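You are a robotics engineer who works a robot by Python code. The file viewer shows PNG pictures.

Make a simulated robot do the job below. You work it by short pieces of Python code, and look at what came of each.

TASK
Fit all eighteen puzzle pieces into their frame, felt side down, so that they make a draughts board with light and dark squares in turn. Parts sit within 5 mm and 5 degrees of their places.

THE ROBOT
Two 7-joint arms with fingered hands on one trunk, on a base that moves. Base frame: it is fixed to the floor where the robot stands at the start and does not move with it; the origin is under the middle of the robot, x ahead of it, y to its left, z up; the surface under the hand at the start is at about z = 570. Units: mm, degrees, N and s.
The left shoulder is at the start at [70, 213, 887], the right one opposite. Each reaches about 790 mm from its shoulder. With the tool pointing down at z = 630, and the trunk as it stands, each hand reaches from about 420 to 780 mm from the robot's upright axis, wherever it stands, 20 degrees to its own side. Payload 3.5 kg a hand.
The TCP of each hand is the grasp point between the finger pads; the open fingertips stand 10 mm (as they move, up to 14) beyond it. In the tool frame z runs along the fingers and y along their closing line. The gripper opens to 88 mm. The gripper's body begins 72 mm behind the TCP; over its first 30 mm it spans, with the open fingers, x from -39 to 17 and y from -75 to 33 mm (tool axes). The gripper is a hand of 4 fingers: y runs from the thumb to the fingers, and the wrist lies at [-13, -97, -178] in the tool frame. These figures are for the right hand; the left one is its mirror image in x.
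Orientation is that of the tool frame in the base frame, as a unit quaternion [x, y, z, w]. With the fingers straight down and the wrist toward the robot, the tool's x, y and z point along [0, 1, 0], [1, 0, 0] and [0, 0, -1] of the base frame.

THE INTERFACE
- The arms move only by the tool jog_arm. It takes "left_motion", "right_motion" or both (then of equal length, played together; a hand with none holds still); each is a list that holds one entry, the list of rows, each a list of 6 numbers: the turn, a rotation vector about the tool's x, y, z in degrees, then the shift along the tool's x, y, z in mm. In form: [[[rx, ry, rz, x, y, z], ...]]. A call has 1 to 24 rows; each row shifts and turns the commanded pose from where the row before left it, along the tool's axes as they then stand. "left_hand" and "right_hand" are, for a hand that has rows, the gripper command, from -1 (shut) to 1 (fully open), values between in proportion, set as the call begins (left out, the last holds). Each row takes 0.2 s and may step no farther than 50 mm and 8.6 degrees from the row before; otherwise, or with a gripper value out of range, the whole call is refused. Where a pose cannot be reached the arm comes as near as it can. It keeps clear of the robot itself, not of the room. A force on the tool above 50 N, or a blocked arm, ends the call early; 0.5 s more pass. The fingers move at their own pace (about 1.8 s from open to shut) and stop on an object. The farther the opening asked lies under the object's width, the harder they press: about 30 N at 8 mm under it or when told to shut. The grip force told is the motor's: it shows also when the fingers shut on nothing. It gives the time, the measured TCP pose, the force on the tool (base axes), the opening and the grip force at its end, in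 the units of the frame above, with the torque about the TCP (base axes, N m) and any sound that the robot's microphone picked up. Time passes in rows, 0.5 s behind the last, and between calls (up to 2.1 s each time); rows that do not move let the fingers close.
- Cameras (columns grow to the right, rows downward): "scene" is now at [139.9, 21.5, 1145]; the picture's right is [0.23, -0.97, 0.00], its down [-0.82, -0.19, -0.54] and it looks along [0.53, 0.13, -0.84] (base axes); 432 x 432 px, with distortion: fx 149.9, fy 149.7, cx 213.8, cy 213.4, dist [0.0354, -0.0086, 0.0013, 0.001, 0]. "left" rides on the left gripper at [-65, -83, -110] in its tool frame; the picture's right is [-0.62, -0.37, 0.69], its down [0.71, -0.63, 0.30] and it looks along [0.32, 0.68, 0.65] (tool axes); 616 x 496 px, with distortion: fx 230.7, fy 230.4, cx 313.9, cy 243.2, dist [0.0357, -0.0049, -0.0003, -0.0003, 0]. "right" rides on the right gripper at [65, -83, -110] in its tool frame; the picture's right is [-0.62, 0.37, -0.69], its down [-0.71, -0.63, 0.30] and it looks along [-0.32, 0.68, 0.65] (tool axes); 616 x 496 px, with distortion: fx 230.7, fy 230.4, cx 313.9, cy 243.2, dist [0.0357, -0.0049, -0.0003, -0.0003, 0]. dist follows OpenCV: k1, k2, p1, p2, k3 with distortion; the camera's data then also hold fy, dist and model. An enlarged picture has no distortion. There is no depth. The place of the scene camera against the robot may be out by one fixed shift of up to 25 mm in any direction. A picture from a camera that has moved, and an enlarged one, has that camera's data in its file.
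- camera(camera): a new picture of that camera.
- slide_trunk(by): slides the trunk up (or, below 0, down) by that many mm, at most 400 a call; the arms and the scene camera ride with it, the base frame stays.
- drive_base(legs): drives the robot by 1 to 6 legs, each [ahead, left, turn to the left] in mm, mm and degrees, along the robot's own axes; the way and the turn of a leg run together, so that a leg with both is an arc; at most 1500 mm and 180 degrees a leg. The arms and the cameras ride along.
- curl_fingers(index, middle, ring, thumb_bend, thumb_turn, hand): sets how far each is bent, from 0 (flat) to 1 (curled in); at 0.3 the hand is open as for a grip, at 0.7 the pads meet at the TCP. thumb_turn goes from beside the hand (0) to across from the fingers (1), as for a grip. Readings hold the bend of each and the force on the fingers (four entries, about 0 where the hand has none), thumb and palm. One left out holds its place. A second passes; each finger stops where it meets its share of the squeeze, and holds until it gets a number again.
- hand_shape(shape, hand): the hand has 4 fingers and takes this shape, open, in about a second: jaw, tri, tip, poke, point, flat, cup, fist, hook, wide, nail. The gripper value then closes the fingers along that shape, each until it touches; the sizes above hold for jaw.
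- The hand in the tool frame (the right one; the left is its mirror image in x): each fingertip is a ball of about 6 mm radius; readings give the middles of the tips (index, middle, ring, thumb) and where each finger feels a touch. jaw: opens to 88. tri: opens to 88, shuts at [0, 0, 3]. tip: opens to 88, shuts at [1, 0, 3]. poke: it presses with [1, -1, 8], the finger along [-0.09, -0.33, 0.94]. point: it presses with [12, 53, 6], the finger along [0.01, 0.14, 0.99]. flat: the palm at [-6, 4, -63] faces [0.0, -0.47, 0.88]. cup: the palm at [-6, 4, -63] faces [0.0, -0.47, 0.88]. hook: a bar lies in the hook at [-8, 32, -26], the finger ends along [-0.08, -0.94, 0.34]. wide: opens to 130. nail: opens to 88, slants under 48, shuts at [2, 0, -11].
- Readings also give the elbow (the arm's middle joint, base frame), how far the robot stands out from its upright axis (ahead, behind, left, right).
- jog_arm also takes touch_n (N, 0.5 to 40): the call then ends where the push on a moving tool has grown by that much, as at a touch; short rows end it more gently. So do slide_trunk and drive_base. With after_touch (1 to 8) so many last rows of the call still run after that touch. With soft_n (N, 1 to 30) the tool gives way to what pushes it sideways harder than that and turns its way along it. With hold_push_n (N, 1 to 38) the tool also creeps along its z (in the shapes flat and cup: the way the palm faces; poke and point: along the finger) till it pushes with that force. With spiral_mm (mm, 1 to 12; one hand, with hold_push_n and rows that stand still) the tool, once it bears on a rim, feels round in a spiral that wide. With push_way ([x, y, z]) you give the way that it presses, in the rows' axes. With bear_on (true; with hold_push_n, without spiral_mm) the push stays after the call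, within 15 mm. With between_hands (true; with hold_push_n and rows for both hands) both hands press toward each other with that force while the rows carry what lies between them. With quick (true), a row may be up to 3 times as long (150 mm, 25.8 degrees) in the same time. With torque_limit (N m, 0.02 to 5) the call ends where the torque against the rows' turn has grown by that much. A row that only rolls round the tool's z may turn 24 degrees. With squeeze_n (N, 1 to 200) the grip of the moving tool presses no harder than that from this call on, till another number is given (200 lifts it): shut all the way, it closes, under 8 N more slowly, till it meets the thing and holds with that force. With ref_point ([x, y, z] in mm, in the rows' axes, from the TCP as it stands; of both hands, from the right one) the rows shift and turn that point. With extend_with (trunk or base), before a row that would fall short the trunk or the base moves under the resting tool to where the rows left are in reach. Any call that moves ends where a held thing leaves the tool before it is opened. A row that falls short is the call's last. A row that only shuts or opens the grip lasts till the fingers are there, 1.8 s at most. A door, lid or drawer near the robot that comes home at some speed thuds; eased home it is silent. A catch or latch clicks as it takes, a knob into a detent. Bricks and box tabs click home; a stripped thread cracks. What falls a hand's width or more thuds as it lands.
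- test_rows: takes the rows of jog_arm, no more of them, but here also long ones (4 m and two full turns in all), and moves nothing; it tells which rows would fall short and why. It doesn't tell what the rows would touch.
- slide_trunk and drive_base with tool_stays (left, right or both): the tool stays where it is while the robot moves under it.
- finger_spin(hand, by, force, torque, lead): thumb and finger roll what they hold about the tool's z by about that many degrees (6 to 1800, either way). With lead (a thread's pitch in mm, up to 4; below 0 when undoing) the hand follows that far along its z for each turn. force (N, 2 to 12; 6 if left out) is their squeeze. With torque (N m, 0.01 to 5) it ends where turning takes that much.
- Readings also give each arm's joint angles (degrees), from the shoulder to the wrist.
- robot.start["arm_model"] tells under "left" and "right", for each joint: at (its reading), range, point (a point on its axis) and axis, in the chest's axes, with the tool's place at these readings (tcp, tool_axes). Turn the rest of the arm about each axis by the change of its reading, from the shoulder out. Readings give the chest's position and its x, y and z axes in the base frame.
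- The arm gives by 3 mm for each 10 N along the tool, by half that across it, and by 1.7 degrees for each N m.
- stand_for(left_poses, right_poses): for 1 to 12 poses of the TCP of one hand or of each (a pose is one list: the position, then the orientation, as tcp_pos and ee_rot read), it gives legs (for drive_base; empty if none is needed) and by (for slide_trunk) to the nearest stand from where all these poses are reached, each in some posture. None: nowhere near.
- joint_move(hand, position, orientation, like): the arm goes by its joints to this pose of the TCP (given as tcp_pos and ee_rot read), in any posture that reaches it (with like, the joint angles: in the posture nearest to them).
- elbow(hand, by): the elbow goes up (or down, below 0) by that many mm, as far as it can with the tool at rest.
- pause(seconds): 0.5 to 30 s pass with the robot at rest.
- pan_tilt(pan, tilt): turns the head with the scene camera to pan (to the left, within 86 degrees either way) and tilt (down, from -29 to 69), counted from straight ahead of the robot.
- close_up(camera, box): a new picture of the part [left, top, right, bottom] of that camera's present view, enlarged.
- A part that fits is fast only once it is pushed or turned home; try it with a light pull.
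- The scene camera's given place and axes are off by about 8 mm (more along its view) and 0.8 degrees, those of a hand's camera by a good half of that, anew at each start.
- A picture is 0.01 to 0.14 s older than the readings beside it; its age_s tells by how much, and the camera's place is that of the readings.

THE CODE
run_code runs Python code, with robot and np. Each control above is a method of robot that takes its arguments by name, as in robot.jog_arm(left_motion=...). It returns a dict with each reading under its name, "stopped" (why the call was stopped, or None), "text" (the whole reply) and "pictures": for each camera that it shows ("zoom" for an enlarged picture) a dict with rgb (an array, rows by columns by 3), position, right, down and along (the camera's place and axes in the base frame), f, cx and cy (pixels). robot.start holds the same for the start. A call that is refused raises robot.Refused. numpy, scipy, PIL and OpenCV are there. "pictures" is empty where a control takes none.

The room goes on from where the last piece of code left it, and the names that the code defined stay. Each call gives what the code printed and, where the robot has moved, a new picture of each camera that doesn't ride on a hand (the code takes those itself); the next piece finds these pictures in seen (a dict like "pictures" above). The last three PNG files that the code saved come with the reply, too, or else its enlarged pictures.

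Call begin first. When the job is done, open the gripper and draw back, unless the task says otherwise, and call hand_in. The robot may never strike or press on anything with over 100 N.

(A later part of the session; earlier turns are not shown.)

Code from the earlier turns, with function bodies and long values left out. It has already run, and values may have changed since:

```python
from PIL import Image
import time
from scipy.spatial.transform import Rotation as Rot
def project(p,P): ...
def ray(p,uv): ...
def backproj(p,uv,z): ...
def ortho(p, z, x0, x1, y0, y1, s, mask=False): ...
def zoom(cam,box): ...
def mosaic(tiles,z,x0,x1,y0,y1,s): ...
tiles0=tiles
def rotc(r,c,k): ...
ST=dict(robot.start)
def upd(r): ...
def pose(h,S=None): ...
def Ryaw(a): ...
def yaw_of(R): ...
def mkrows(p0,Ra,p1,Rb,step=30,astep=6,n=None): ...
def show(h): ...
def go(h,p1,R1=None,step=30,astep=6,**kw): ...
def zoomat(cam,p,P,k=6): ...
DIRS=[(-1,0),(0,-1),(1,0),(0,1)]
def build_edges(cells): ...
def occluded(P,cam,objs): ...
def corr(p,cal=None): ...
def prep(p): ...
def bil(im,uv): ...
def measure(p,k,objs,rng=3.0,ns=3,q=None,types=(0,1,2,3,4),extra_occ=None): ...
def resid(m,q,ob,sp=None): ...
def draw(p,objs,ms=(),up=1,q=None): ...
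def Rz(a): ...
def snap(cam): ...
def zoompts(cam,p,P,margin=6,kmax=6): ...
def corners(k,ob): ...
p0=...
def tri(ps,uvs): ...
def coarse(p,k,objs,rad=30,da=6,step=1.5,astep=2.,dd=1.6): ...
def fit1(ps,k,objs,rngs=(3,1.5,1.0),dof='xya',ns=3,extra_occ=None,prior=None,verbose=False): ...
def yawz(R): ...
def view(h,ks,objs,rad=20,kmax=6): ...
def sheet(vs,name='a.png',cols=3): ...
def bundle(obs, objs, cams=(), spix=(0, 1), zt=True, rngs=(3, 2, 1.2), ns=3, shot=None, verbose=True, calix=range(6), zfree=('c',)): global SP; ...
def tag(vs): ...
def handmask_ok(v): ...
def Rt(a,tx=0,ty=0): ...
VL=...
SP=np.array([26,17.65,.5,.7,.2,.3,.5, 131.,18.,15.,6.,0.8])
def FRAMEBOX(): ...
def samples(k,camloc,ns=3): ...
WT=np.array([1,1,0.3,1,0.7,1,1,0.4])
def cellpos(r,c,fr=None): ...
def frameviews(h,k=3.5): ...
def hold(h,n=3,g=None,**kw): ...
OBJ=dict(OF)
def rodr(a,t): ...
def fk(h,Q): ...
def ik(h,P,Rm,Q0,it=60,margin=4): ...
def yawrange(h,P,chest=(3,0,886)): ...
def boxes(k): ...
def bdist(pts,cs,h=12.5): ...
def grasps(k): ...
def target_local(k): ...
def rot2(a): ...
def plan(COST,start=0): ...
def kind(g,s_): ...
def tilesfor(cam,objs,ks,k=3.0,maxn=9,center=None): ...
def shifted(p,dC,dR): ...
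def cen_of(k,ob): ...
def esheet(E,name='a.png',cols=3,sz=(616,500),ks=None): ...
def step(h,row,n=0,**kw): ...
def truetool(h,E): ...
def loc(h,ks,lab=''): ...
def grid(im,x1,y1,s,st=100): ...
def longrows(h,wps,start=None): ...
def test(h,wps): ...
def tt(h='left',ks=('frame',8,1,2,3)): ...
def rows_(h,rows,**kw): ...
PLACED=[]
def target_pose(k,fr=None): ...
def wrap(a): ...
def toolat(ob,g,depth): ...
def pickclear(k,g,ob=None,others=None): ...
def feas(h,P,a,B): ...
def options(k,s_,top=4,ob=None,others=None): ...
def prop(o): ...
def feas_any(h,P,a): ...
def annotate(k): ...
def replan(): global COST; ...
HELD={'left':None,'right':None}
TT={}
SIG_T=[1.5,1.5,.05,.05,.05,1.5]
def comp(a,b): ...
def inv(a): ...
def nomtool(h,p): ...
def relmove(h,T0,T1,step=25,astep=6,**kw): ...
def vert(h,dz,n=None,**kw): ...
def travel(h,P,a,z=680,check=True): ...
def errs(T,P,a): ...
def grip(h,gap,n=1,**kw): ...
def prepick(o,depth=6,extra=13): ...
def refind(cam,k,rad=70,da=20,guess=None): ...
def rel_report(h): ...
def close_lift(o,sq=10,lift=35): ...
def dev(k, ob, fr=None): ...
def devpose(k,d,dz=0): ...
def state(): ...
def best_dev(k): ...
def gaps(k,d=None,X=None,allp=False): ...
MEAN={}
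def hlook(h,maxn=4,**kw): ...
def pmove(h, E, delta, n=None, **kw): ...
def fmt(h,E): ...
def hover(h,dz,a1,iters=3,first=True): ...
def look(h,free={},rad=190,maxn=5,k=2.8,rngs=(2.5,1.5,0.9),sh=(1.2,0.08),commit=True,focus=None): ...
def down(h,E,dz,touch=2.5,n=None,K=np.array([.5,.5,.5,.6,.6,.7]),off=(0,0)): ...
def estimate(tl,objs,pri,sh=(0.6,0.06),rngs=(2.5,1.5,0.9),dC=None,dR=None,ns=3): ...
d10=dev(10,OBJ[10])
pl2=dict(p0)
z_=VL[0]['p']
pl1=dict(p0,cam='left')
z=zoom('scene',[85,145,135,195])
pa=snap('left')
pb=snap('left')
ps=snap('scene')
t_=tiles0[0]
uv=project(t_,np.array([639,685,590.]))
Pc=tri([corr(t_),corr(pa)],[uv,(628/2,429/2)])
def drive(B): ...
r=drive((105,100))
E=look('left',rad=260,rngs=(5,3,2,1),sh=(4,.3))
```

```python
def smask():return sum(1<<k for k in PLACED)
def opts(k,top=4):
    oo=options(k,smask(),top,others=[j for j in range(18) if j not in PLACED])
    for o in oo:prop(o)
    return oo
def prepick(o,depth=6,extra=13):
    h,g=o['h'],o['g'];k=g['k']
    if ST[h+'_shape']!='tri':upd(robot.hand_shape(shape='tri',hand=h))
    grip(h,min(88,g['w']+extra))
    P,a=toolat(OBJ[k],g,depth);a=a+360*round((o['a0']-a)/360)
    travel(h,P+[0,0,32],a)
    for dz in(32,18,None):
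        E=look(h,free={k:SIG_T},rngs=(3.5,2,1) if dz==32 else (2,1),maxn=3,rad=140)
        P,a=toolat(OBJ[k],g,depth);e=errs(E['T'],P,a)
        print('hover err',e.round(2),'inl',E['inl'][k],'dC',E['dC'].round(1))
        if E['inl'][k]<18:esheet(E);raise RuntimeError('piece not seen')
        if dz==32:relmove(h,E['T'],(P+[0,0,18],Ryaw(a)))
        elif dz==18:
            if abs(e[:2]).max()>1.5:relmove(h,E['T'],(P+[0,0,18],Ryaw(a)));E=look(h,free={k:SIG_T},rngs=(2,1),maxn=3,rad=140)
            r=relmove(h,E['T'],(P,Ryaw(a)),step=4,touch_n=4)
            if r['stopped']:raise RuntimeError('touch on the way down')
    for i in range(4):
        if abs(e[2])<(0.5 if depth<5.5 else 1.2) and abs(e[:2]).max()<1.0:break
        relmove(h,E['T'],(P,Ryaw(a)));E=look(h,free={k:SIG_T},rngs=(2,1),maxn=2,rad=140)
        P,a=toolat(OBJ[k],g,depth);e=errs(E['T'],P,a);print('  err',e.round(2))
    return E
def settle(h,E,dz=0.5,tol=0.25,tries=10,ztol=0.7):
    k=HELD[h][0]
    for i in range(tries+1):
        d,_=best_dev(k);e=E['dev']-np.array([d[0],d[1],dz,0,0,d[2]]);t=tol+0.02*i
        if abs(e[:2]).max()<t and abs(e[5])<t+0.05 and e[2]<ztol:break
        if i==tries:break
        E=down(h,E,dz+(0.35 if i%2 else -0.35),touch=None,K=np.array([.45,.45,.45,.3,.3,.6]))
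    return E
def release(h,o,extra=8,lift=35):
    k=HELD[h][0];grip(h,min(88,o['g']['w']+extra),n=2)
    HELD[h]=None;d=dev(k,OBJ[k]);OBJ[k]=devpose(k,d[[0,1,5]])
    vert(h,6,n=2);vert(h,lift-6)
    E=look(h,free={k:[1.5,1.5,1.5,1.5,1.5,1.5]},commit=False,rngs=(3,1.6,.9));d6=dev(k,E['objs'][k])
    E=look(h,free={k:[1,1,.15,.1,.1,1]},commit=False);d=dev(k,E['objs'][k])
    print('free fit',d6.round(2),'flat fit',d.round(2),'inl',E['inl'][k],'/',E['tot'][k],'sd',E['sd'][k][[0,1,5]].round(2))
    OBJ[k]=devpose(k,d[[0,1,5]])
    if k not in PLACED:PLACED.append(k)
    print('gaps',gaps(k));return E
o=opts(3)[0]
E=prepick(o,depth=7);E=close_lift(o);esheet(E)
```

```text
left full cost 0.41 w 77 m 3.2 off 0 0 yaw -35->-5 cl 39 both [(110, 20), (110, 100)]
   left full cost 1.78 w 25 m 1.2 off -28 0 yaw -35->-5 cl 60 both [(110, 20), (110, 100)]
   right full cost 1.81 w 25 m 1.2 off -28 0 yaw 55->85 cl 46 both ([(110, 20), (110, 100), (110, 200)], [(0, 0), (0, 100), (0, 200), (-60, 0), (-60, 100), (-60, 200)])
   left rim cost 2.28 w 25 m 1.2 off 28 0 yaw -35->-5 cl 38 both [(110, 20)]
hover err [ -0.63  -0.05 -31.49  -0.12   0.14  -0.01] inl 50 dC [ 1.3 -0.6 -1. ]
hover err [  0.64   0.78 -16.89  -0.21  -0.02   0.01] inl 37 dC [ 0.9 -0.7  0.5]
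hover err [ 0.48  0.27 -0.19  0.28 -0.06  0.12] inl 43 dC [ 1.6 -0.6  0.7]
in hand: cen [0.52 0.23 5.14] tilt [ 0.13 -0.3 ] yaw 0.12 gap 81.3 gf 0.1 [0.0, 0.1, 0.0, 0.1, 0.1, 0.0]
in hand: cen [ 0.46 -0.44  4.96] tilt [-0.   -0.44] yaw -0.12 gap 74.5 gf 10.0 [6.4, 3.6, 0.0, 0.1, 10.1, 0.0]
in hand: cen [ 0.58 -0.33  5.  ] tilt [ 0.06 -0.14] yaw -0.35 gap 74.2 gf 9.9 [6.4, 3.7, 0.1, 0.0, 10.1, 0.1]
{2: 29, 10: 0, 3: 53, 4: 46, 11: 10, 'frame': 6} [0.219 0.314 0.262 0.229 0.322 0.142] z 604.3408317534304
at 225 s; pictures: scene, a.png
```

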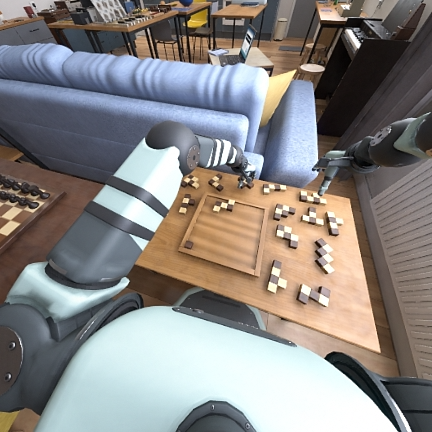

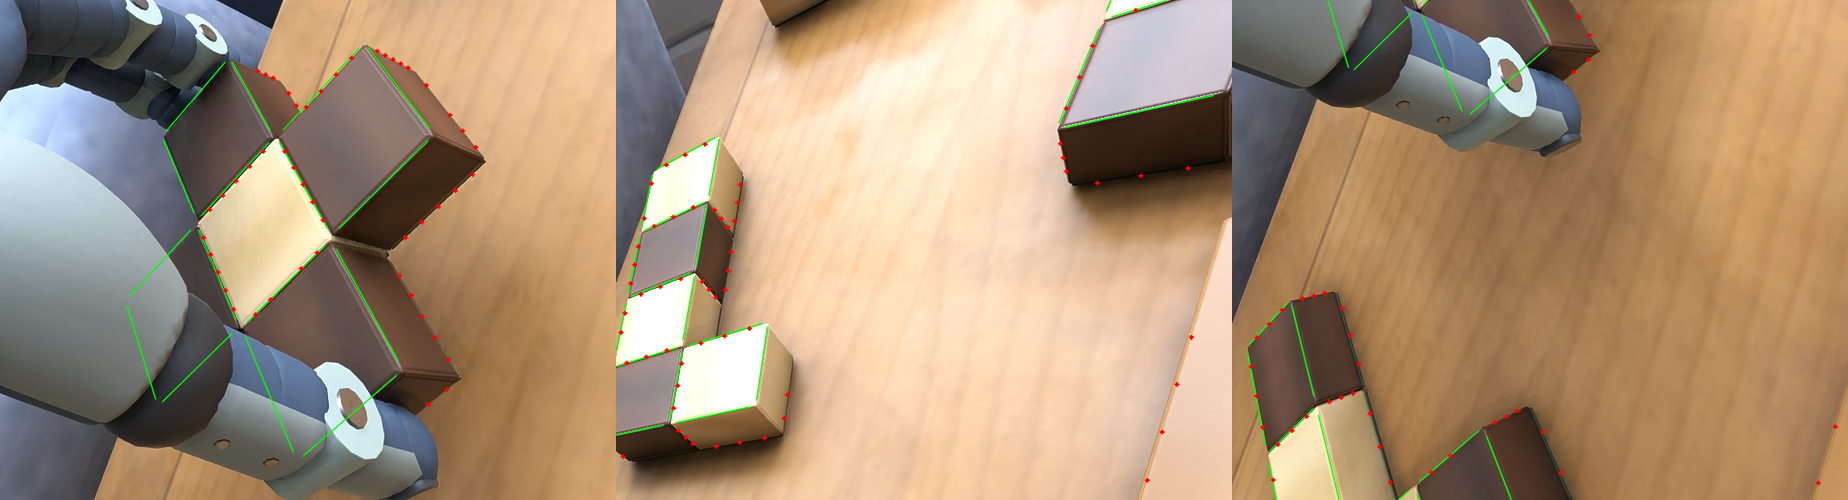

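```python
E=hover('left',12,o['a1']);print(E['inl'],E['sd'][3]);esheet(E)
E=down('left',E,6)
if not E['stopped'] and abs(E['err'][2])<1.5:
    E=down('left',E,1.5);E=settle('left',E)
```

```text
dev [ 0.52  0.19 21.9   0.51 -0.08 -0.22] gaps {-2: 1.14} inl 131 F [0.0, 0.2, -0.5]
dev [-1.   -1.14 12.36 -0.21 -0.02  0.84] gaps {-2: -0.32} inl 117 F [0.0, 0.3, -0.3]
dev [ 0.31  0.5  11.96  0.24 -0.03 -0.78] gaps {-2: 1.34} inl 116 F [-1.0, -0.9, -0.6]
dev [-0.06  0.57 11.3   0.33  0.11 -0.4 ] gaps {-2: 1.49} inl 112 F [-0.8, 0.8, 0.0]
goal [ 0.05 -0.08 12.    0.    0.   -0.  ] mean [-0.    0.24 11.65  0.2   0.06 -0.28]
{10: 13, 3: 112, 11: 53, 14: 86, 16: 0, 'frame': 53} [0.265 0.085 0.216 0.144 0.14  0.094]
to 6.0: dev [ 0.18 -0.36  5.89  0.05  0.38  0.32] gaps {-2: 0.58} inl 121 F [0.6, 0.0, -0.6]
to 1.5: dev [-0.43  0.12  2.62  0.13  0.31 -0.2 ] gaps {-2: 1.08} inl 106 F [0.6, -0.5, 0.0]
to 0.2: dev [ 0.3  -0.05  0.26  0.25  0.09 -0.11] gaps {-2: 0.93} inl 101 F [0.5, 0.2, -1.1]
at 233 s; pictures: scene, a.png
```

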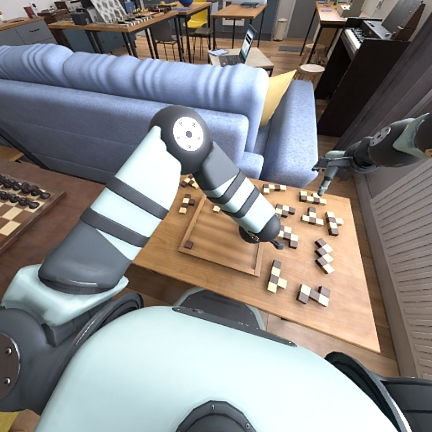

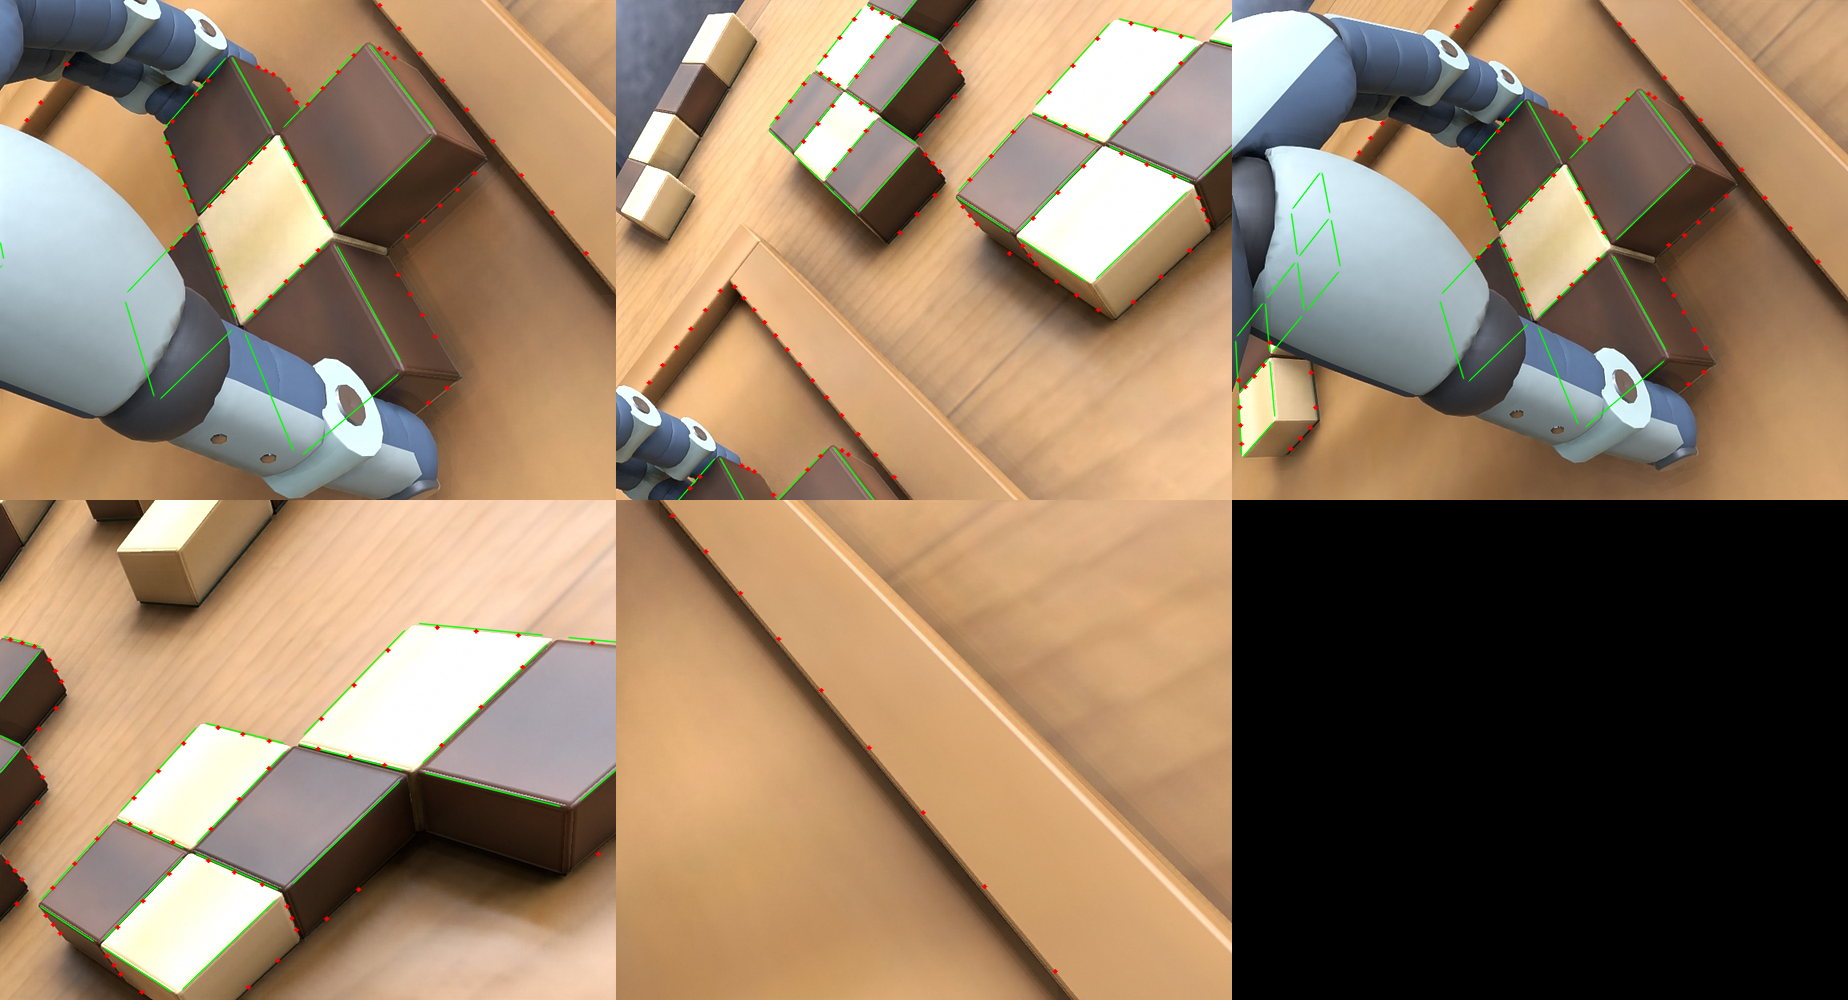

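```python
E=release('left',o,extra=9)
def survey(cam,commit=True,k=None,show_=True,maxn=9):
    c=OBJ['frame'][0];objs={j:OBJ[j] for j in OBJ if not any(v and v[0]==j for v in HELD.values())}
    pri={'frame':None,'c':[.3,.3,.5,.05,.05,.2]};pri.update({j:[1,1,.15,.1,.1,1] for j in PLACED})
    p,tl=tilesfor(cam,objs,list(pri),k=k or (6 if cam=='scene' else 4),maxn=maxn)
    E=estimate(tl,objs,pri,sh=(2.5,0.15),rngs=(3,2,1.3,0.9));E['p']=p
    print(cam,'dC',E['dC'].round(2),np.degrees(E['dR'].as_rotvec()).round(2),'frame inl',E['inl']['frame'],'c',E['inl']['c'],OBJ['frame'][1].inv().apply(E['objs']['c'][0]-OBJ['c'][0]).round(2))
    for j in PLACED:
        d0=dev(j,OBJ[j])[[0,1,5]];d1=dev(j,E['objs'][j])[[0,1,5]];s=E['sd'][j][[0,1,5]]
        if show_:print('  ',j,'was',d0.round(2),'now',d1.round(2),'sd',s.round(2),E['inl'][j],'/',E['tot'][j])
        if commit and E['inl'][j]>=15:
            K=np.where(abs(d1-d0)>0.6,1,np.clip(0.2**2/(0.2**2+(1.5*s)**2),0,.7));OBJ[j]=devpose(j,d0+K*(d1-d0))
    return E
travel('left',[560,300,760],-45)
E=survey('left',commit=False);Image.fromarray(draw(E['p'],OBJ,up=2)).save('b.png')
travel('left',[560,450,760],0)
E=survey('scene',commit=False);esheet(E,sz=(432,432))
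```

```text
free fit [ 0.7   0.15 -0.07  0.49  0.06 -0.09] flat fit [ 0.67  0.15 -0.06  0.07 -0.   -0.24] inl 69 / 70 sd [0.18 0.08 0.1 ]
gaps {-2: 1.1}
left dC [0.33 0.05 0.01] [ 0.06 -0.16  0.07] frame inl 130 c 0 [0. 0. 0.]
   10 was [0.14 0.27 0.21] now [ 0.5  -0.02  0.02] sd [0.13 0.1  0.09] 68 / 68
   3 was [ 0.67  0.15 -0.24] now [ 0.94  0.01 -0.16] sd [0.14 0.15 0.11] 54 / 54
scene dC [0.9  0.24 0.09] [-0.04  0.03  0.03] frame inl 180 c 6 [0.19 0.13 0.27]
   10 was [0.14 0.27 0.21] now [ 0.46  0.1  -0.  ] sd [0.14 0.09 0.13] 77 / 77
   3 was [ 0.67  0.15 -0.24] now [ 1.05 -0.09 -0.28] sd [0.13 0.09 0.15] 50 / 51
at 244 s; pictures: scene, b.png, a.png
```

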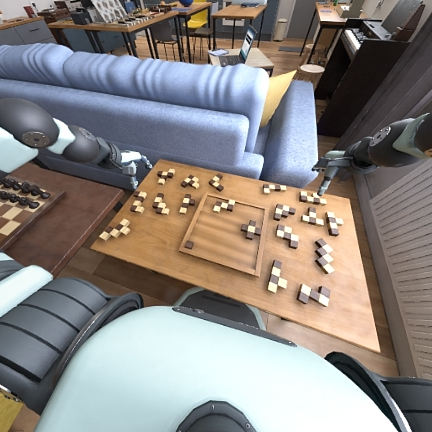

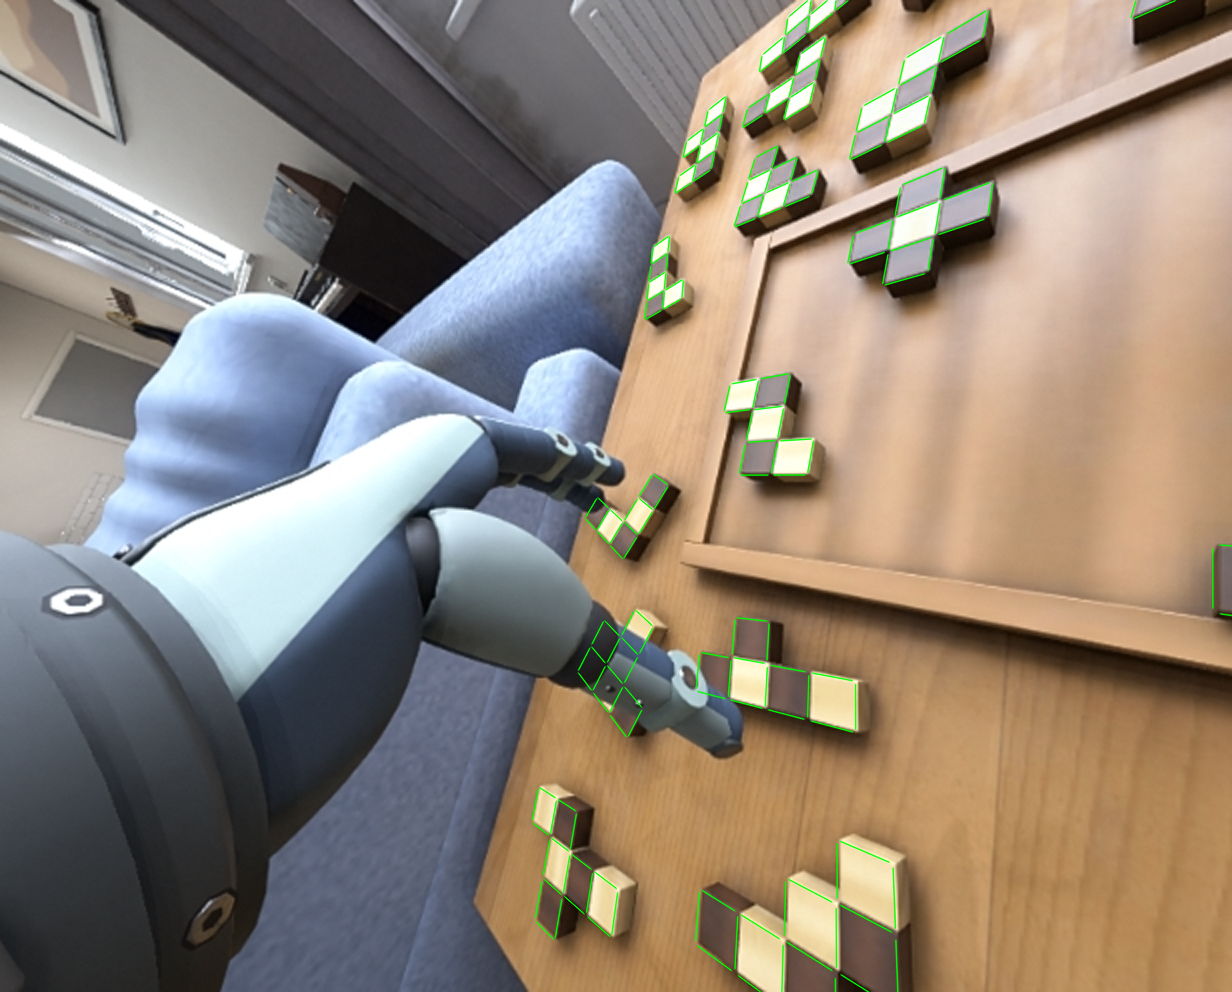

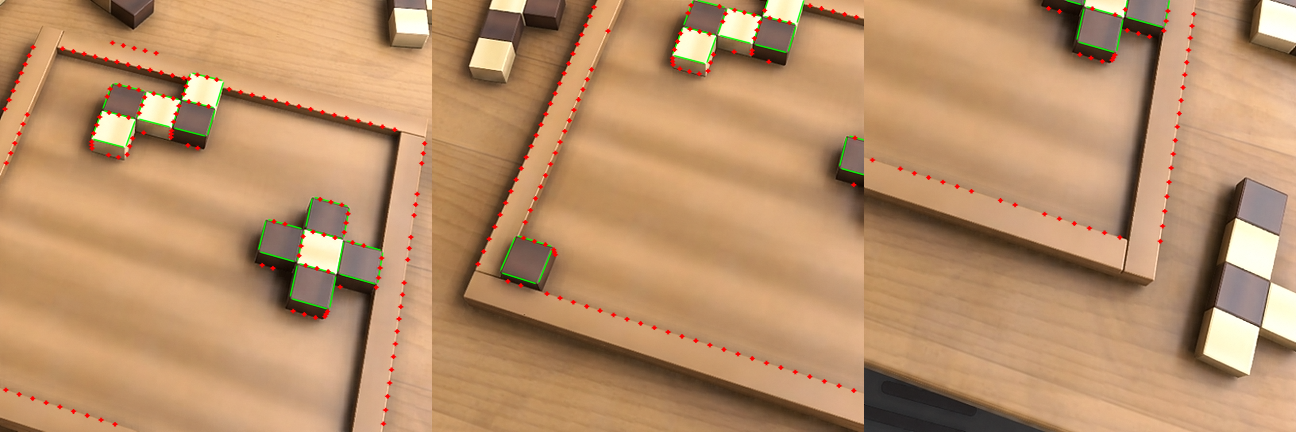

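```python
DS=[]
def grab(cam,k=None):
    objs=dict(OBJ);ks=['frame','c']+PLACED
    p,tl=tilesfor(cam,objs,ks,k=k or (6 if cam=='scene' else 3.5),maxn=10)
    for z in tl:z['shot']=(cam,ST['clock'])
    DS.append(tl)
grab('scene')
for P,a in [([540,330,740],10),([600,290,740],-50),([650,200,730],-95),([560,150,730],-130),([540,250,730],-170),([560,240,680],-20),([520,330,740],60)]:
    try:travel('left',P,a,z=720)
    except RuntimeError as e:print(P,a,str(e)[:150]);continue
    upd(robot.pause(seconds=0.5));grab('left')
travel('left',[560,450,760],0)
upd(robot.hand_shape(shape='tri',hand='right'));grip('right',40)
for P,a in [([560,-60,740],-10),([600,-20,740],50),([650,60,730],95),([560,60,730],130),([540,-40,730],165),([560,40,680],20)]:
    try:travel('right',P,a,z=720)
    except RuntimeError as e:print(P,a,str(e)[:150]);continue
    upd(robot.pause(seconds=0.5));grab('right')
travel('right',[600,-200,760],0)
print([len(t) for t in DS]);show('left');show('right')
```

```text
[3, 4, 4, 5, 6, 4, 5, 3, 4, 6, 5, 6, 4, 5]
left [560.7 450.9 759.6] yaw -0.16 z-axis [-0.006 -0.003 -1.   ] F [0.5, -0.2, 0.5] gap 83.4 q [167.5, 67.5, 23.2, 122.3, 58.5, 2.0, -44.5]
right [ 600.6 -197.7  759.5] yaw 0.00 z-axis [ 0.    -0.003 -1.   ] F [0.2, -0.1, 1.0] gap 40.5 q [161.4, 38.7, 10.8, 119.4, 30.0, -0.9, -28.4]
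at 301 s; pictures: scene, 1155_zoom.png, 1156_zoom.png, 1157_zoom.png
```

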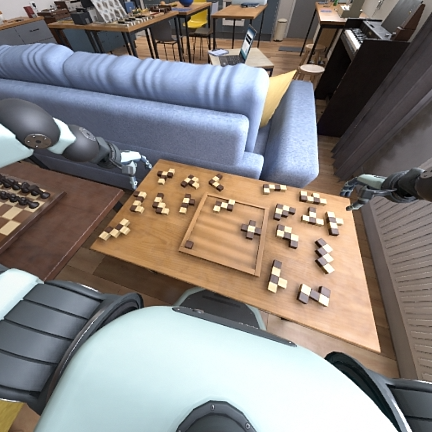

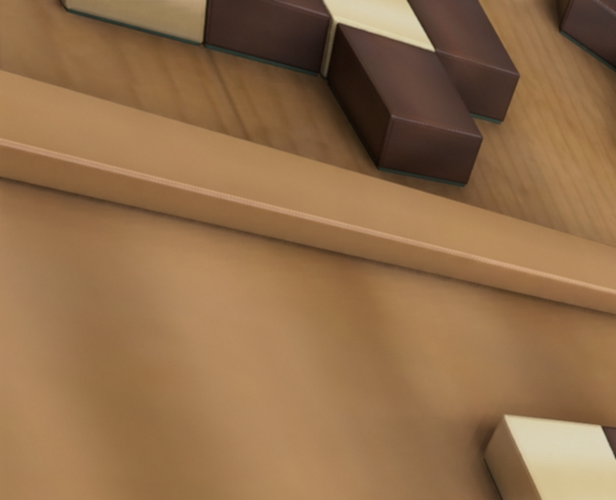

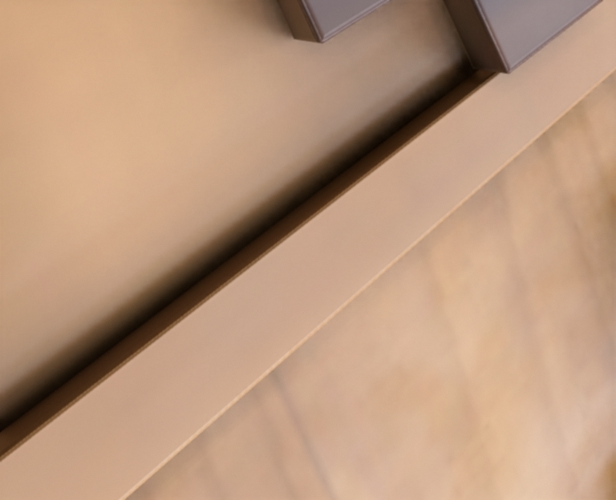

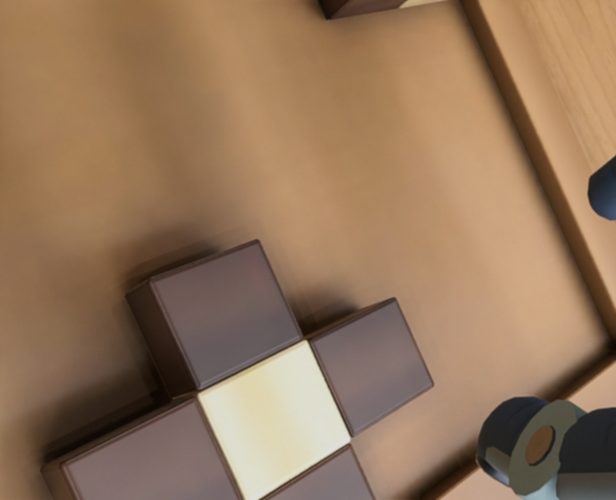

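```python
SP=np.concatenate([SP[:12],np.zeros(16)])
_samp_old=samples if '_samp_old' not in globals() else _samp_old
def samples(k,camloc,ns=3):
    if k!='frame':return _samp_old(k,camloc,ns)
    A=[];T=[];O=[];Y=[];D=[];ez=np.array([0,0,1.]);NP=len(SP)
    us=(np.arange(10*ns)+.5)/ns-5
    for si,(dr,dc) in enumerate(DIRS):
        n=np.array([-dr,-dc,0.]);t=np.cross(ez,n)
        for outer in(0,1):
            u=us if outer else us[abs(us)<4.85]
            fn=n if outer else -n
            a=np.zeros((len(u),3,NP));a[:,:,0]=u[:,None]*t;a[:,:,7]=n;a[:,:,8]=n*outer;a[:,:,9]=ez
            v=camloc-a@SP;v/=np.linalg.norm(v,axis=1,keepdims=True);fc=v@fn
            m=np.cross(v,t);m/=np.linalg.norm(m,axis=1,keepdims=True);m*=np.sign(m@(fn+ez))[:,None]
            s5=fc<-0.02;s6=fc>0.25
            b=a[s5].copy();b[:,:,11]=-fn-ez+m[s5]
            A.append(b);O.append(m[s5]);T+=[t]*len(b);Y+=[5]*len(b)
            b=a[s6].copy();b[:,:,11]=(-fn-ez)*0.293;i0=12+4*si+2*outer;b[:,:,i0]=fn;b[:,:,i0+1]=ez
            A.append(b);O.append(np.tile((fn-ez)*.707,(len(b),1)));T+=[t]*len(b);Y+=[6]*len(b)
    return np.concatenate(A),np.array(T),np.concatenate(O),np.array(Y),np.zeros(len(Y),bool)
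def bundle2(DS,objs,spix,sps,rngs=(2,1.2,0.9),cams=()):
    global SP
    objs=dict(objs);ks=PLACED+['c'];SH=[]
    for tl in DS:
        E=estimate(tl,objs,{'frame':None,**{j:[.7,.7,.3,.1,.1,.4] for j in ks}},sh=(2.5,0.15),rngs=(3,1.5));SH.append([E['dC'],E['dR']])
    SP0=SP.copy();nS=len(spix)
    for rng in rngs:
        ms=[]
        for si,tl in enumerate(DS):
            for p in tl:
                q=shifted(p,*SH[si]);q0=corr(p)
                for k in ks+['frame']:
                    m=measure(p,k,objs,rng,3,q=q)
                    if m is None:continue
                    t=np.stack([-m['n'][:,1],m['n'][:,0]],1)
                    mm=np.cross(ray(q0,m['f']),ray(q0,m['f']+t));mm/=np.linalg.norm(mm,axis=1,keepdims=True)
                    mm*=np.sign((mm*(ray(q0,m['f']+m['n'])-ray(q0,m['f']))).sum(1))[:,None]
                    m['m']=mm;m['C']=q0['position'];m['si']=si;m['sig']=np.sqrt(0.12**2+(0.35/m['sc'])**2)/WT[m['Y']];ms.append(m)
        n=6*len(DS)+4*len(ks)+nS+3;o0=6*len(DS);s0=o0+4*len(ks)
        for it in range(8):
            pw=np.concatenate([np.tile([1/1.**2]*3+[1/np.radians(.1)**2]*3,len(DS)),np.full(4*len(ks),1e-3),1/np.array(sps)**2,[1e-3]*3])
            pv=np.concatenate([np.concatenate([a,b.as_rotvec()]) for a,b in SH]+[np.zeros(4*len(ks)),(SP-SP0)[spix],np.zeros(3)])
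            Hs=np.diag(pw);g=pw*pv
            for m in ms:
                k=m['k'];dC,dR=SH[m['si']];P=objs[k][1].apply(m['A']@SP)+objs[k][0];mm=dR.apply(m['m']);d=P-m['C']-dC
                e=(mm*d).sum(1);m['e']=e;ml=objs[k][1].inv().apply(mm)
                J=[-mm,-np.cross(d,mm),np.einsum('ni,nij->nj',ml,m['A'][:,:,spix])];ix=list(range(6*m['si'],6*m['si']+6))+list(range(s0,s0+nS))
                if k=='frame':J+=[mm[:,:2],np.cross(P-objs[k][0],mm)[:,2:]];ix+=list(range(s0+nS,n))
                else:J+=[mm,np.cross(P-cen_of(k,objs[k]),mm)[:,2:]];i=o0+4*ks.index(k);ix+=list(range(i,i+4))
                J=np.concatenate(J,1);w=1/(1+(e/(1.5*m['sig']))**2)/m['sig']**2
                Hs[np.ix_(ix,ix)]+=J.T@(J*w[:,None]);g[ix]+=J.T@(w*e)
            dx=-np.linalg.solve(Hs,g)
            for i in range(len(DS)):SH[i]=[SH[i][0]+dx[6*i:6*i+3],Rot.from_rotvec(dx[6*i+3:6*i+6])*SH[i][1]]
            for i,k in enumerate(ks):
                v=dx[o0+4*i:o0+4*i+4];c=cen_of(k,objs[k]);r=Rot.from_rotvec([0,0,v[3]]);objs[k]=(c+v[:3]+r.apply(objs[k][0]-c),r*objs[k][1])
            SP=SP.copy();SP[spix]+=dx[s0:s0+nS];v=dx[-3:];objs['frame']=(objs['frame'][0]+[v[0],v[1],0],Rot.from_rotvec([0,0,v[2]])*objs['frame'][1])
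    sd=np.sqrt(np.diag(np.linalg.inv(Hs)));print('SP',SP.round(2));print('sd',sd[s0:].round(2))
    return objs,ms,SH
SPsave=SP.copy();t0=time.time()
O3,ms,SH=bundle2(DS,OBJ,[7,8,9,11]+list(range(12,28)),[2,2,2,.3]+[.5]*16)
print(time.time()-t0,O3['frame'][0],yawz(O3['frame'][1]))
for k in PLACED:print(k,dev(k,O3[k],O3['frame']).round(2))
print('c',O3['frame'][1].inv().apply(O3['c'][0]-cellpos(9,0,O3['frame'])),yawz(O3['c'][1]))
for (a,b),tl in zip(SH,DS):print(tl[0]['cam'],a.round(2),np.degrees(b.as_rotvec()).round(2))
for y in range(7):
    e=np.concatenate([m['e'][(m['Y']==y)] for m in ms]);print(y,len(e),np.median(e).round(3),(1.48*np.median(abs(e-np.median(e)))).round(3))
```

```text
SP [ 26.    17.65   0.5    0.7    0.2    0.3    0.5  130.57  17.24  21.14  12.15   1.68   0.29  -0.27   0.     0.     0.44  -0.88   0.     0.     0.13  -0.89
   0.     0.     0.03  -0.14   0.57  -0.24]
sd [0.04 0.06 0.3  0.22 0.08 0.09 0.5  0.5  0.08 0.06 0.5  0.5  0.17 0.22 0.5  0.5  0.09 0.08 0.21 0.46 0.28 0.27 0.  ]
7.512778043746948 [524.892 135.504 569.554] -4.520011426906274
10 [ 0.46 -0.09  0.    0.    0.   -0.1 ]
3 [ 0.72 -0.18  0.01  0.    0.   -0.22]
c [ 0.1    0.419 -0.006] -4.477459626412756
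scene [-1.03  0.38 -0.66] [ 0.01 -0.07  0.01]
left [-1.   -0.23  0.01] [ 0.01 -0.09  0.11]
left [-0.31  1.08  0.03] [ 0.05 -0.08  0.01]
left [0.99 0.53 0.13] [ 0.07 -0.04 -0.05]
left [ 1.29  0.23 -0.07] [ 0.04 -0.1   0.06]
left [ 1.18 -0.78 -0.79] [-0.02 -0.18  0.04]
left [-1.13  0.35 -0.38] [-0.   -0.02  0.04]
left [-0.72 -0.72  0.48] [-0.01  0.05  0.  ]
right [ 0.22  1.06 -0.11] [-0.11  0.05 -0.04]
right [-0.71 -0.61  0.62] [-0.17  0.03 -0.06]
right [-0.2   0.22  0.71] [-0.01  0.02  0.03]
right [-0.41 -0.92 -0.6 ] [0.04 0.02 0.01]
right [ 1.06 -0.93  0.39] [0.03 0.1  0.01]
right [0.77 0.33 0.13] [-0.04 -0.07 -0.09]
0 403 0.008 0.092
1 529 -0.013 0.082
2 343 0.228 0.178
3 258 -0.017 0.096
4 73 -0.167 0.077
5 1108 -0.001 0.069
6 782 -0.004 0.061
at 301 s; pictures: none, as the robot has not moved
```

```python
dd={k:dev(k,O3[k],O3['frame'])[[0,1,5]] for k in PLACED}
shiftw=O3['frame'][0]-OBJ['frame'][0]
OBJ['frame']=O3['frame'];OBJ['c']=O3['c']
for k in PLACED:OBJ[k]=devpose(k,dd[k])
for k in range(18):
    if k not in PLACED:OBJ[k]=(OBJ[k][0]+shiftw*0.7,OBJ[k][1])
SIG_P=[.25,.25,.1,.05,.05,.25]
def regrip(o,depth=7,sq=10):
    h,k=o['h'],o['g']['k'];o=dict(o,a0=o['a1']);
    E=prepick(o,depth=depth,extra=10);PLACED.remove(k)
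    HELD[h]=(k,comp(inv(TT[h]),OBJ[k]));hold(h,4,-1,squeeze_n=sq)
    vert(h,1.2);E=hlook(h);print(fmt(h,E));MEAN[h]=E['dev'].copy();return E
E=regrip(o);E=settle('left',E,tol=0.2)
grip('left',85,n=2);E=hlook('left');print('open',fmt('left',E))
E=release('left',o,extra=9)
```

```text
hover err [  1.84  -0.07 -30.71  -0.38  -0.14   0.13] inl 79 dC [-0.5  0.1  1. ]
hover err [ -0.38  -1.04 -17.62  -0.1    0.5    0.1 ] inl 66 dC [-0.2  0.1 -0.5]
hover err [-0.64 -0.25  0.56  0.01  0.03 -0.17] inl 40 dC [-0.8  0.5 -0.1]
dev [ 1.04 -0.31  1.06  0.46  0.5  -0.67] gaps {-2: 0.55} inl 102 F [-0.5, -0.2, 0.3]
to 0.2: dev [-0.2  -0.58  0.55  0.24  0.42 -0.2 ] gaps {-2: 0.38} inl 93 F [-0.1, 0.9, -0.2]
to 0.8: dev [-0.38 -0.59  0.46  0.14  0.38 -0.18] gaps {-2: 0.37} inl 92 F [0.2, -0.1, -0.4]
to 0.2: dev [-0.05 -0.51  0.61 -0.01  0.4  -0.25] gaps {-2: 0.44} inl 96 F [-0.2, 0.9, -0.2]
to 0.8: dev [-0.47 -0.47  0.81  0.19 -0.18  0.96] gaps {-2: 0.32} inl 101 F [0.7, 0.0, 0.2]
to 0.2: dev [ 0.14  0.33  0.82 -0.41  0.31  0.33] gaps {-2: 1.26} inl 104 F [-0.2, -1.0, 0.0]
to 0.8: dev [-0.54  0.88  0.79 -0.26  0.51 -0.09] gaps {-2: 1.86} inl 99 F [-0.4, 0.1, -0.2]
to 0.2: dev [-0.58  0.38  0.75 -0.19  0.26 -0.42] gaps {-2: 1.29} inl 101 F [0.2, 0.4, -0.3]
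to 0.8: dev [ 0.07 -0.39  1.07  0.03 -0.06 -0.46] gaps {-2: 0.51} inl 99 F [-0.3, 0.8, 0.2]
to 0.2: dev [ 0.34 -0.38  0.58 -0.36 -0.13 -0.46] gaps {-2: 0.52} inl 94 F [0.1, 1.0, 0.0]
open dev [ 0.28 -0.59 -0.22  0.43  0.26  0.29] gaps {-2: 0.35} inl 103 F [0.4, -0.3, -0.5]
free fit [ 0.26 -0.56 -0.27  0.43  0.    0.13] flat fit [ 0.12 -0.62 -0.07  0.08  0.02  0.02] inl 64 / 65 sd [0.18 0.08 0.1 ]
gaps {-2: 0.37}
at 328 s; pictures: scene, 1282_zoom.png, 1283_zoom.png, 1284_zoom.png
```

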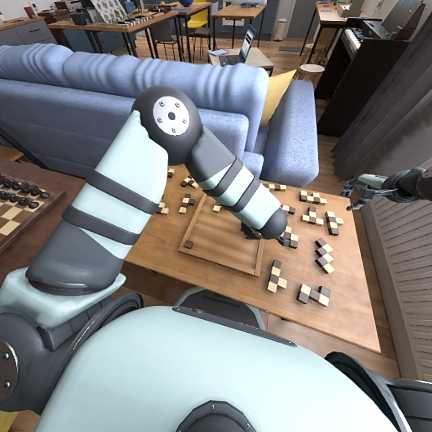

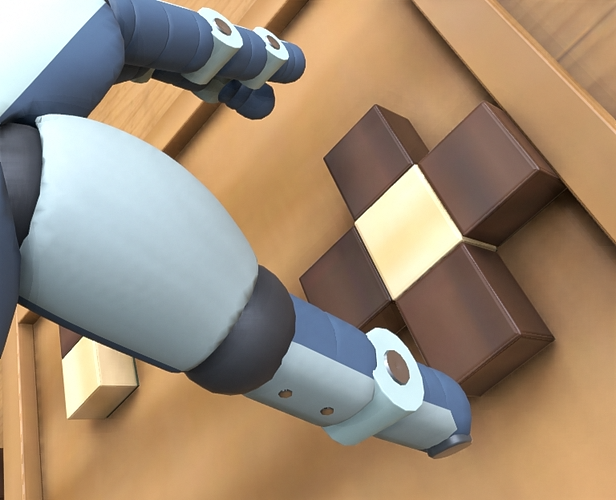

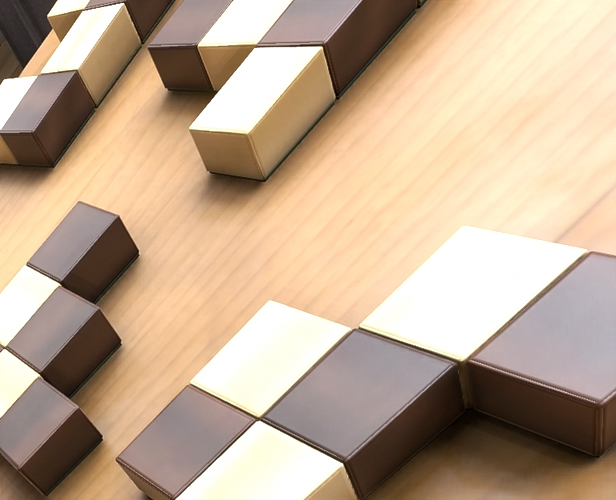

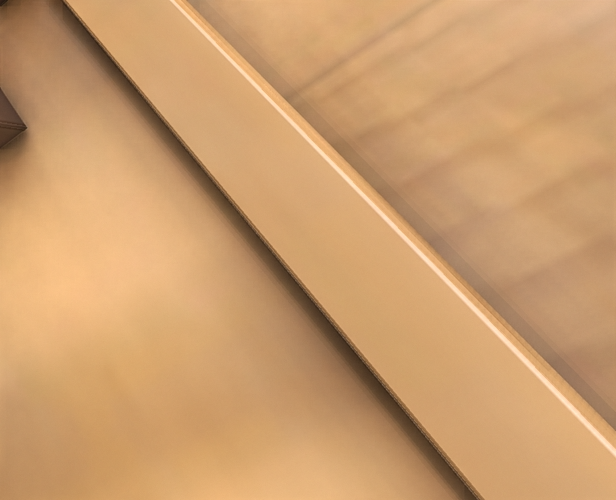

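```python
def prow(h,E,deltas,**kw):
    k=HELD[h][0];fr=OBJ['frame'][1];c=cen_of(k,E['objs'][k]);T=E['T'];rows=[]
    for dl in deltas:
        dl=np.array(dl,float);r=Rot.from_rotvec(np.radians(fr.apply(dl[3:])));T1=(c+fr.apply(dl[:3])+r.apply(T[0]-c),r*T[1])
        rows+=mkrows(T[0],T[1],T1[0],T1[1],n=1);T=T1;c=c+fr.apply(dl[:3])
    r=rows_(h,rows,**kw)
    if r['stopped']:print('  stop:',r['stopped'],ST[h+'_ft_force'])
    if 'short' in r['text']:print([l for l in r['text'].split('\n') if 'short' in l])
    return r
def rotcorr(e,ytol=0.27,ttol=0.6):
    dl=np.zeros(3)
    if abs(e[5])>ytol:dl[2]=-e[5]*0.9
    for i in(0,1):
        if abs(e[3+i])>ttol:dl[i]=-e[3+i]*0.8
    return dl
def settle(h,E,dz=-0.2,tol=0.22,tries=14,zmax=0.35,up=2.5):
    k=HELD[h][0];m=MEAN[h][:3].copy();n=1
    for i in range(tries+1):
        d,_=best_dev(k);goal=np.array([d[0],d[1],dz,0,0,d[2]]);e=E['dev']-goal;t=tol+0.012*i
        if abs(e[:2]).max()<t and abs(e[5])<t+0.08 and E['dev'][2]<dz+0.2+zmax:print('accepted');break
        if i==tries:print('NOT accepted');break
        dl=goal[:3]-m;rc=rotcorr(e,ytol=t+0.05)
        r=prow(h,E,[[dl[0],dl[1],up,*rc],[0,0,dl[2]-up,0,0,0]]);m=m+dl
        E=hlook(h,rngs=(2.5,1.4,0.9));print(' try',i,fmt(h,E));n+=1
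        y=E['dev'][:3].copy()
        if dz<0.3:y[2]-=0.3*max(0,ST[h+'_ft_force'][2]+0.3)
        m=m+max(0.35,1/n)*(y-m)
    MEAN[h]=np.concatenate([m,E['dev'][3:]]);return E
E=regrip(o);E=settle('left',E)
grip('left',85,n=2);E=hlook('left');print('open',fmt('left',E))
E=release('left',o,extra=9)
Image.fromarray(E['p']['rgb']).save('a.png')
```

```text
hover err [  1.31  -1.7  -30.54   0.09  -0.08   0.24] inl 71 dC [-0.9  1.6 -0.2]
hover err [ -0.69  -0.94 -18.94   0.06  -0.06   0.19] inl 74 dC [-0.6  0.9 -0.8]
hover err [ 0.18  0.61  0.54 -0.03 -0.08 -0.11] inl 44 dC [-0.2  0.   0.5]
dev [-1.79 -0.31  0.96  1.66  0.43  0.25] gaps {-2: 0.64} inl 105 F [0.4, 0.0, -0.5]
 try 0 dev [ 1.53 -0.29  0.08  0.45  0.13  0.22] gaps {-2: 0.66} inl 105 F [-1.2, 0.5, -0.2]
 try 1 dev [ 0.38 -0.15 -0.48  0.41  0.17  0.13] gaps {-2: 0.82} inl 104 F [-0.1, 0.9, 1.1]
 try 2 dev [-0.23 -0.67  0.05  0.47  0.26  0.29] gaps {-2: 0.27} inl 98 F [0.8, 0.8, -0.5]
 try 3 dev [-0.18 -0.1  -0.33  0.31  0.2  -0.08] gaps {-2: 0.88} inl 105 F [-0.2, -0.3, -0.2]
accepted
open dev [-1.61  0.42 -0.64  0.47  0.11 -0.49] gaps {-2: 1.32} inl 106 F [0.6, 0.4, 0.9]
free fit [-0.12  0.12 -0.1   0.38  0.09 -0.58] flat fit [-0.21  0.1  -0.03  0.06  0.01 -0.68] inl 58 / 59 sd [0.18 0.08 0.1 ]
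gaps {-2: 0.96}
at 343 s; pictures: scene, a.png
```

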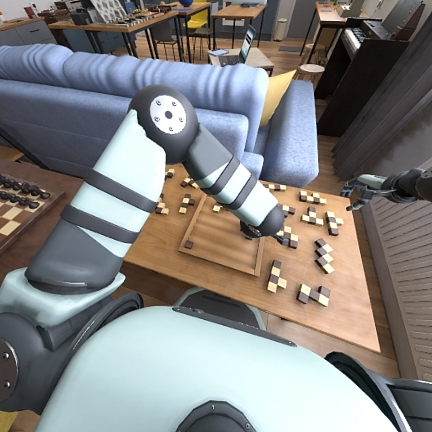

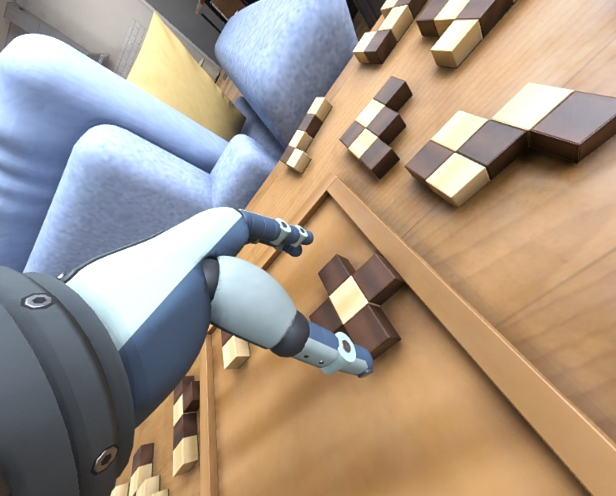

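```python
E0=look('left',free={3:[2,2,2,2,2,2]},commit=False,maxn=4,rad=170)
pri={j:(None if j=='frame' else [2]*6 if j==3 else SIG_P if j in PLACED else [.5,.5,.1,.05,.05,.3]) for j in E0['inl']}
for dc in([0,0,0],[2,0,0],[-2,0,0],[0,2,0],[0,0,2],[0,0,-2],[2,0,2],[-2,0,-2]):
  for rg in((2.5,1.4,0.9),(4,2.5,1.5,.9)):
    E=estimate(E0['tl'],OBJ,pri,sh=(1.2,.08),rngs=rg,dC=E0['dC']+dc);print(dc,rg[0],E['dC'].round(2),dev(3,E['objs'][3]).round(2),E['inl'])
esheet(E0)
travel('left',[560,450,760],0)
E=survey('scene',commit=False)
```

```text
[0, 0, 0] 2.5 [-0.81  0.35 -0.16] [ 0.31  0.18 -0.43  0.41  0.11 -0.58] {10: 4, 3: 66, 11: 43, 14: 76, 16: 0, 'frame': 56}
[0, 0, 0] 4 [-0.83  0.35 -0.14] [ 0.31  0.18 -0.44  0.4   0.1  -0.58] {10: 5, 3: 66, 11: 43, 14: 76, 16: 0, 'frame': 53}
[2, 0, 0] 2.5 [-0.8   0.35 -0.15] [ 0.34  0.19 -0.46  0.4   0.1  -0.59] {10: 4, 3: 68, 11: 42, 14: 75, 16: 0, 'frame': 55}
[2, 0, 0] 4 [-0.82  0.35 -0.16] [ 0.37  0.22 -0.53  0.39  0.06 -0.58] {10: 5, 3: 67, 11: 42, 14: 77, 16: 0, 'frame': 54}
[-2, 0, 0] 2.5 [-0.82  0.36 -0.16] [ 0.3   0.17 -0.43  0.4   0.11 -0.58] {10: 5, 3: 66, 11: 42, 14: 76, 16: 0, 'frame': 58}
[-2, 0, 0] 4 [-0.82  0.36 -0.15] [ 0.32  0.19 -0.46  0.4   0.09 -0.58] {10: 5, 3: 67, 11: 42, 14: 77, 16: 0, 'frame': 54}
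[0, 2, 0] 2.5 [-0.81  0.35 -0.17] [ 0.39  0.23 -0.55  0.43  0.06 -0.56] {10: 5, 3: 67, 11: 42, 14: 76, 16: 0, 'frame': 58}
[0, 2, 0] 4 [-0.82  0.36 -0.16] [ 0.33  0.19 -0.46  0.4   0.09 -0.58] {10: 5, 3: 67, 11: 42, 14: 76, 16: 0, 'frame': 58}
[0, 0, 2] 2.5 [-0.82  0.35 -0.16] [ 0.33  0.19 -0.47  0.4   0.09 -0.58] {10: 5, 3: 67, 11: 42, 14: 76, 16: 0, 'frame': 54}
[0, 0, 2] 4 [-0.82  0.36 -0.15] [ 0.29  0.16 -0.4   0.4   0.12 -0.58] {10: 5, 3: 65, 11: 42, 14: 77, 16: 0, 'frame': 57}
[0, 0, -2] 2.5 [-0.8   0.36 -0.16] [ 0.3   0.16 -0.4   0.4   0.12 -0.58] {10: 4, 3: 65, 11: 42, 14: 75, 16: 0, 'frame': 58}
[0, 0, -2] 4 [-0.83  0.36 -0.15] [ 0.32  0.19 -0.46  0.4   0.09 -0.58] {10: 5, 3: 67, 11: 42, 14: 76, 16: 0, 'frame': 53}
[2, 0, 2] 2.5 [-0.83  0.36 -0.15] [ 0.37  0.21 -0.53  0.4   0.05 -0.57] {10: 5, 3: 68, 11: 41, 14: 77, 16: 0, 'frame': 57}
[2, 0, 2] 4 [-0.83  0.36 -0.16] [ 0.35  0.21 -0.5   0.4   0.07 -0.58] {10: 5, 3: 67, 11: 42, 14: 76, 16: 0, 'frame': 56}
[-2, 0, -2] 2.5 [-0.83  0.36 -0.15] [ 0.32  0.19 -0.45  0.41  0.11 -0.58] {10: 5, 3: 67, 11: 43, 14: 77, 16: 0, 'frame': 57}
[-2, 0, -2] 4 [-0.82  0.36 -0.15] [ 0.29  0.17 -0.41  0.4   0.12 -0.58] {10: 5, 3: 67, 11: 42, 14: 77, 16: 0, 'frame': 55}
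scene dC [-0.95  1.05 -0.74] [-0.05 -0.07  0.  ] frame inl 187 c 8 [ 0.12 -0.11  0.08]
   10 was [ 0.46 -0.09 -0.1 ] now [0.45 0.05 0.04] sd [0.14 0.09 0.13] 80 / 80
   3 was [-0.21  0.1  -0.68] now [-0.06  0.1  -0.72] sd [0.13 0.09 0.15] 50 / 50
at 349 s; pictures: scene, a.png
```

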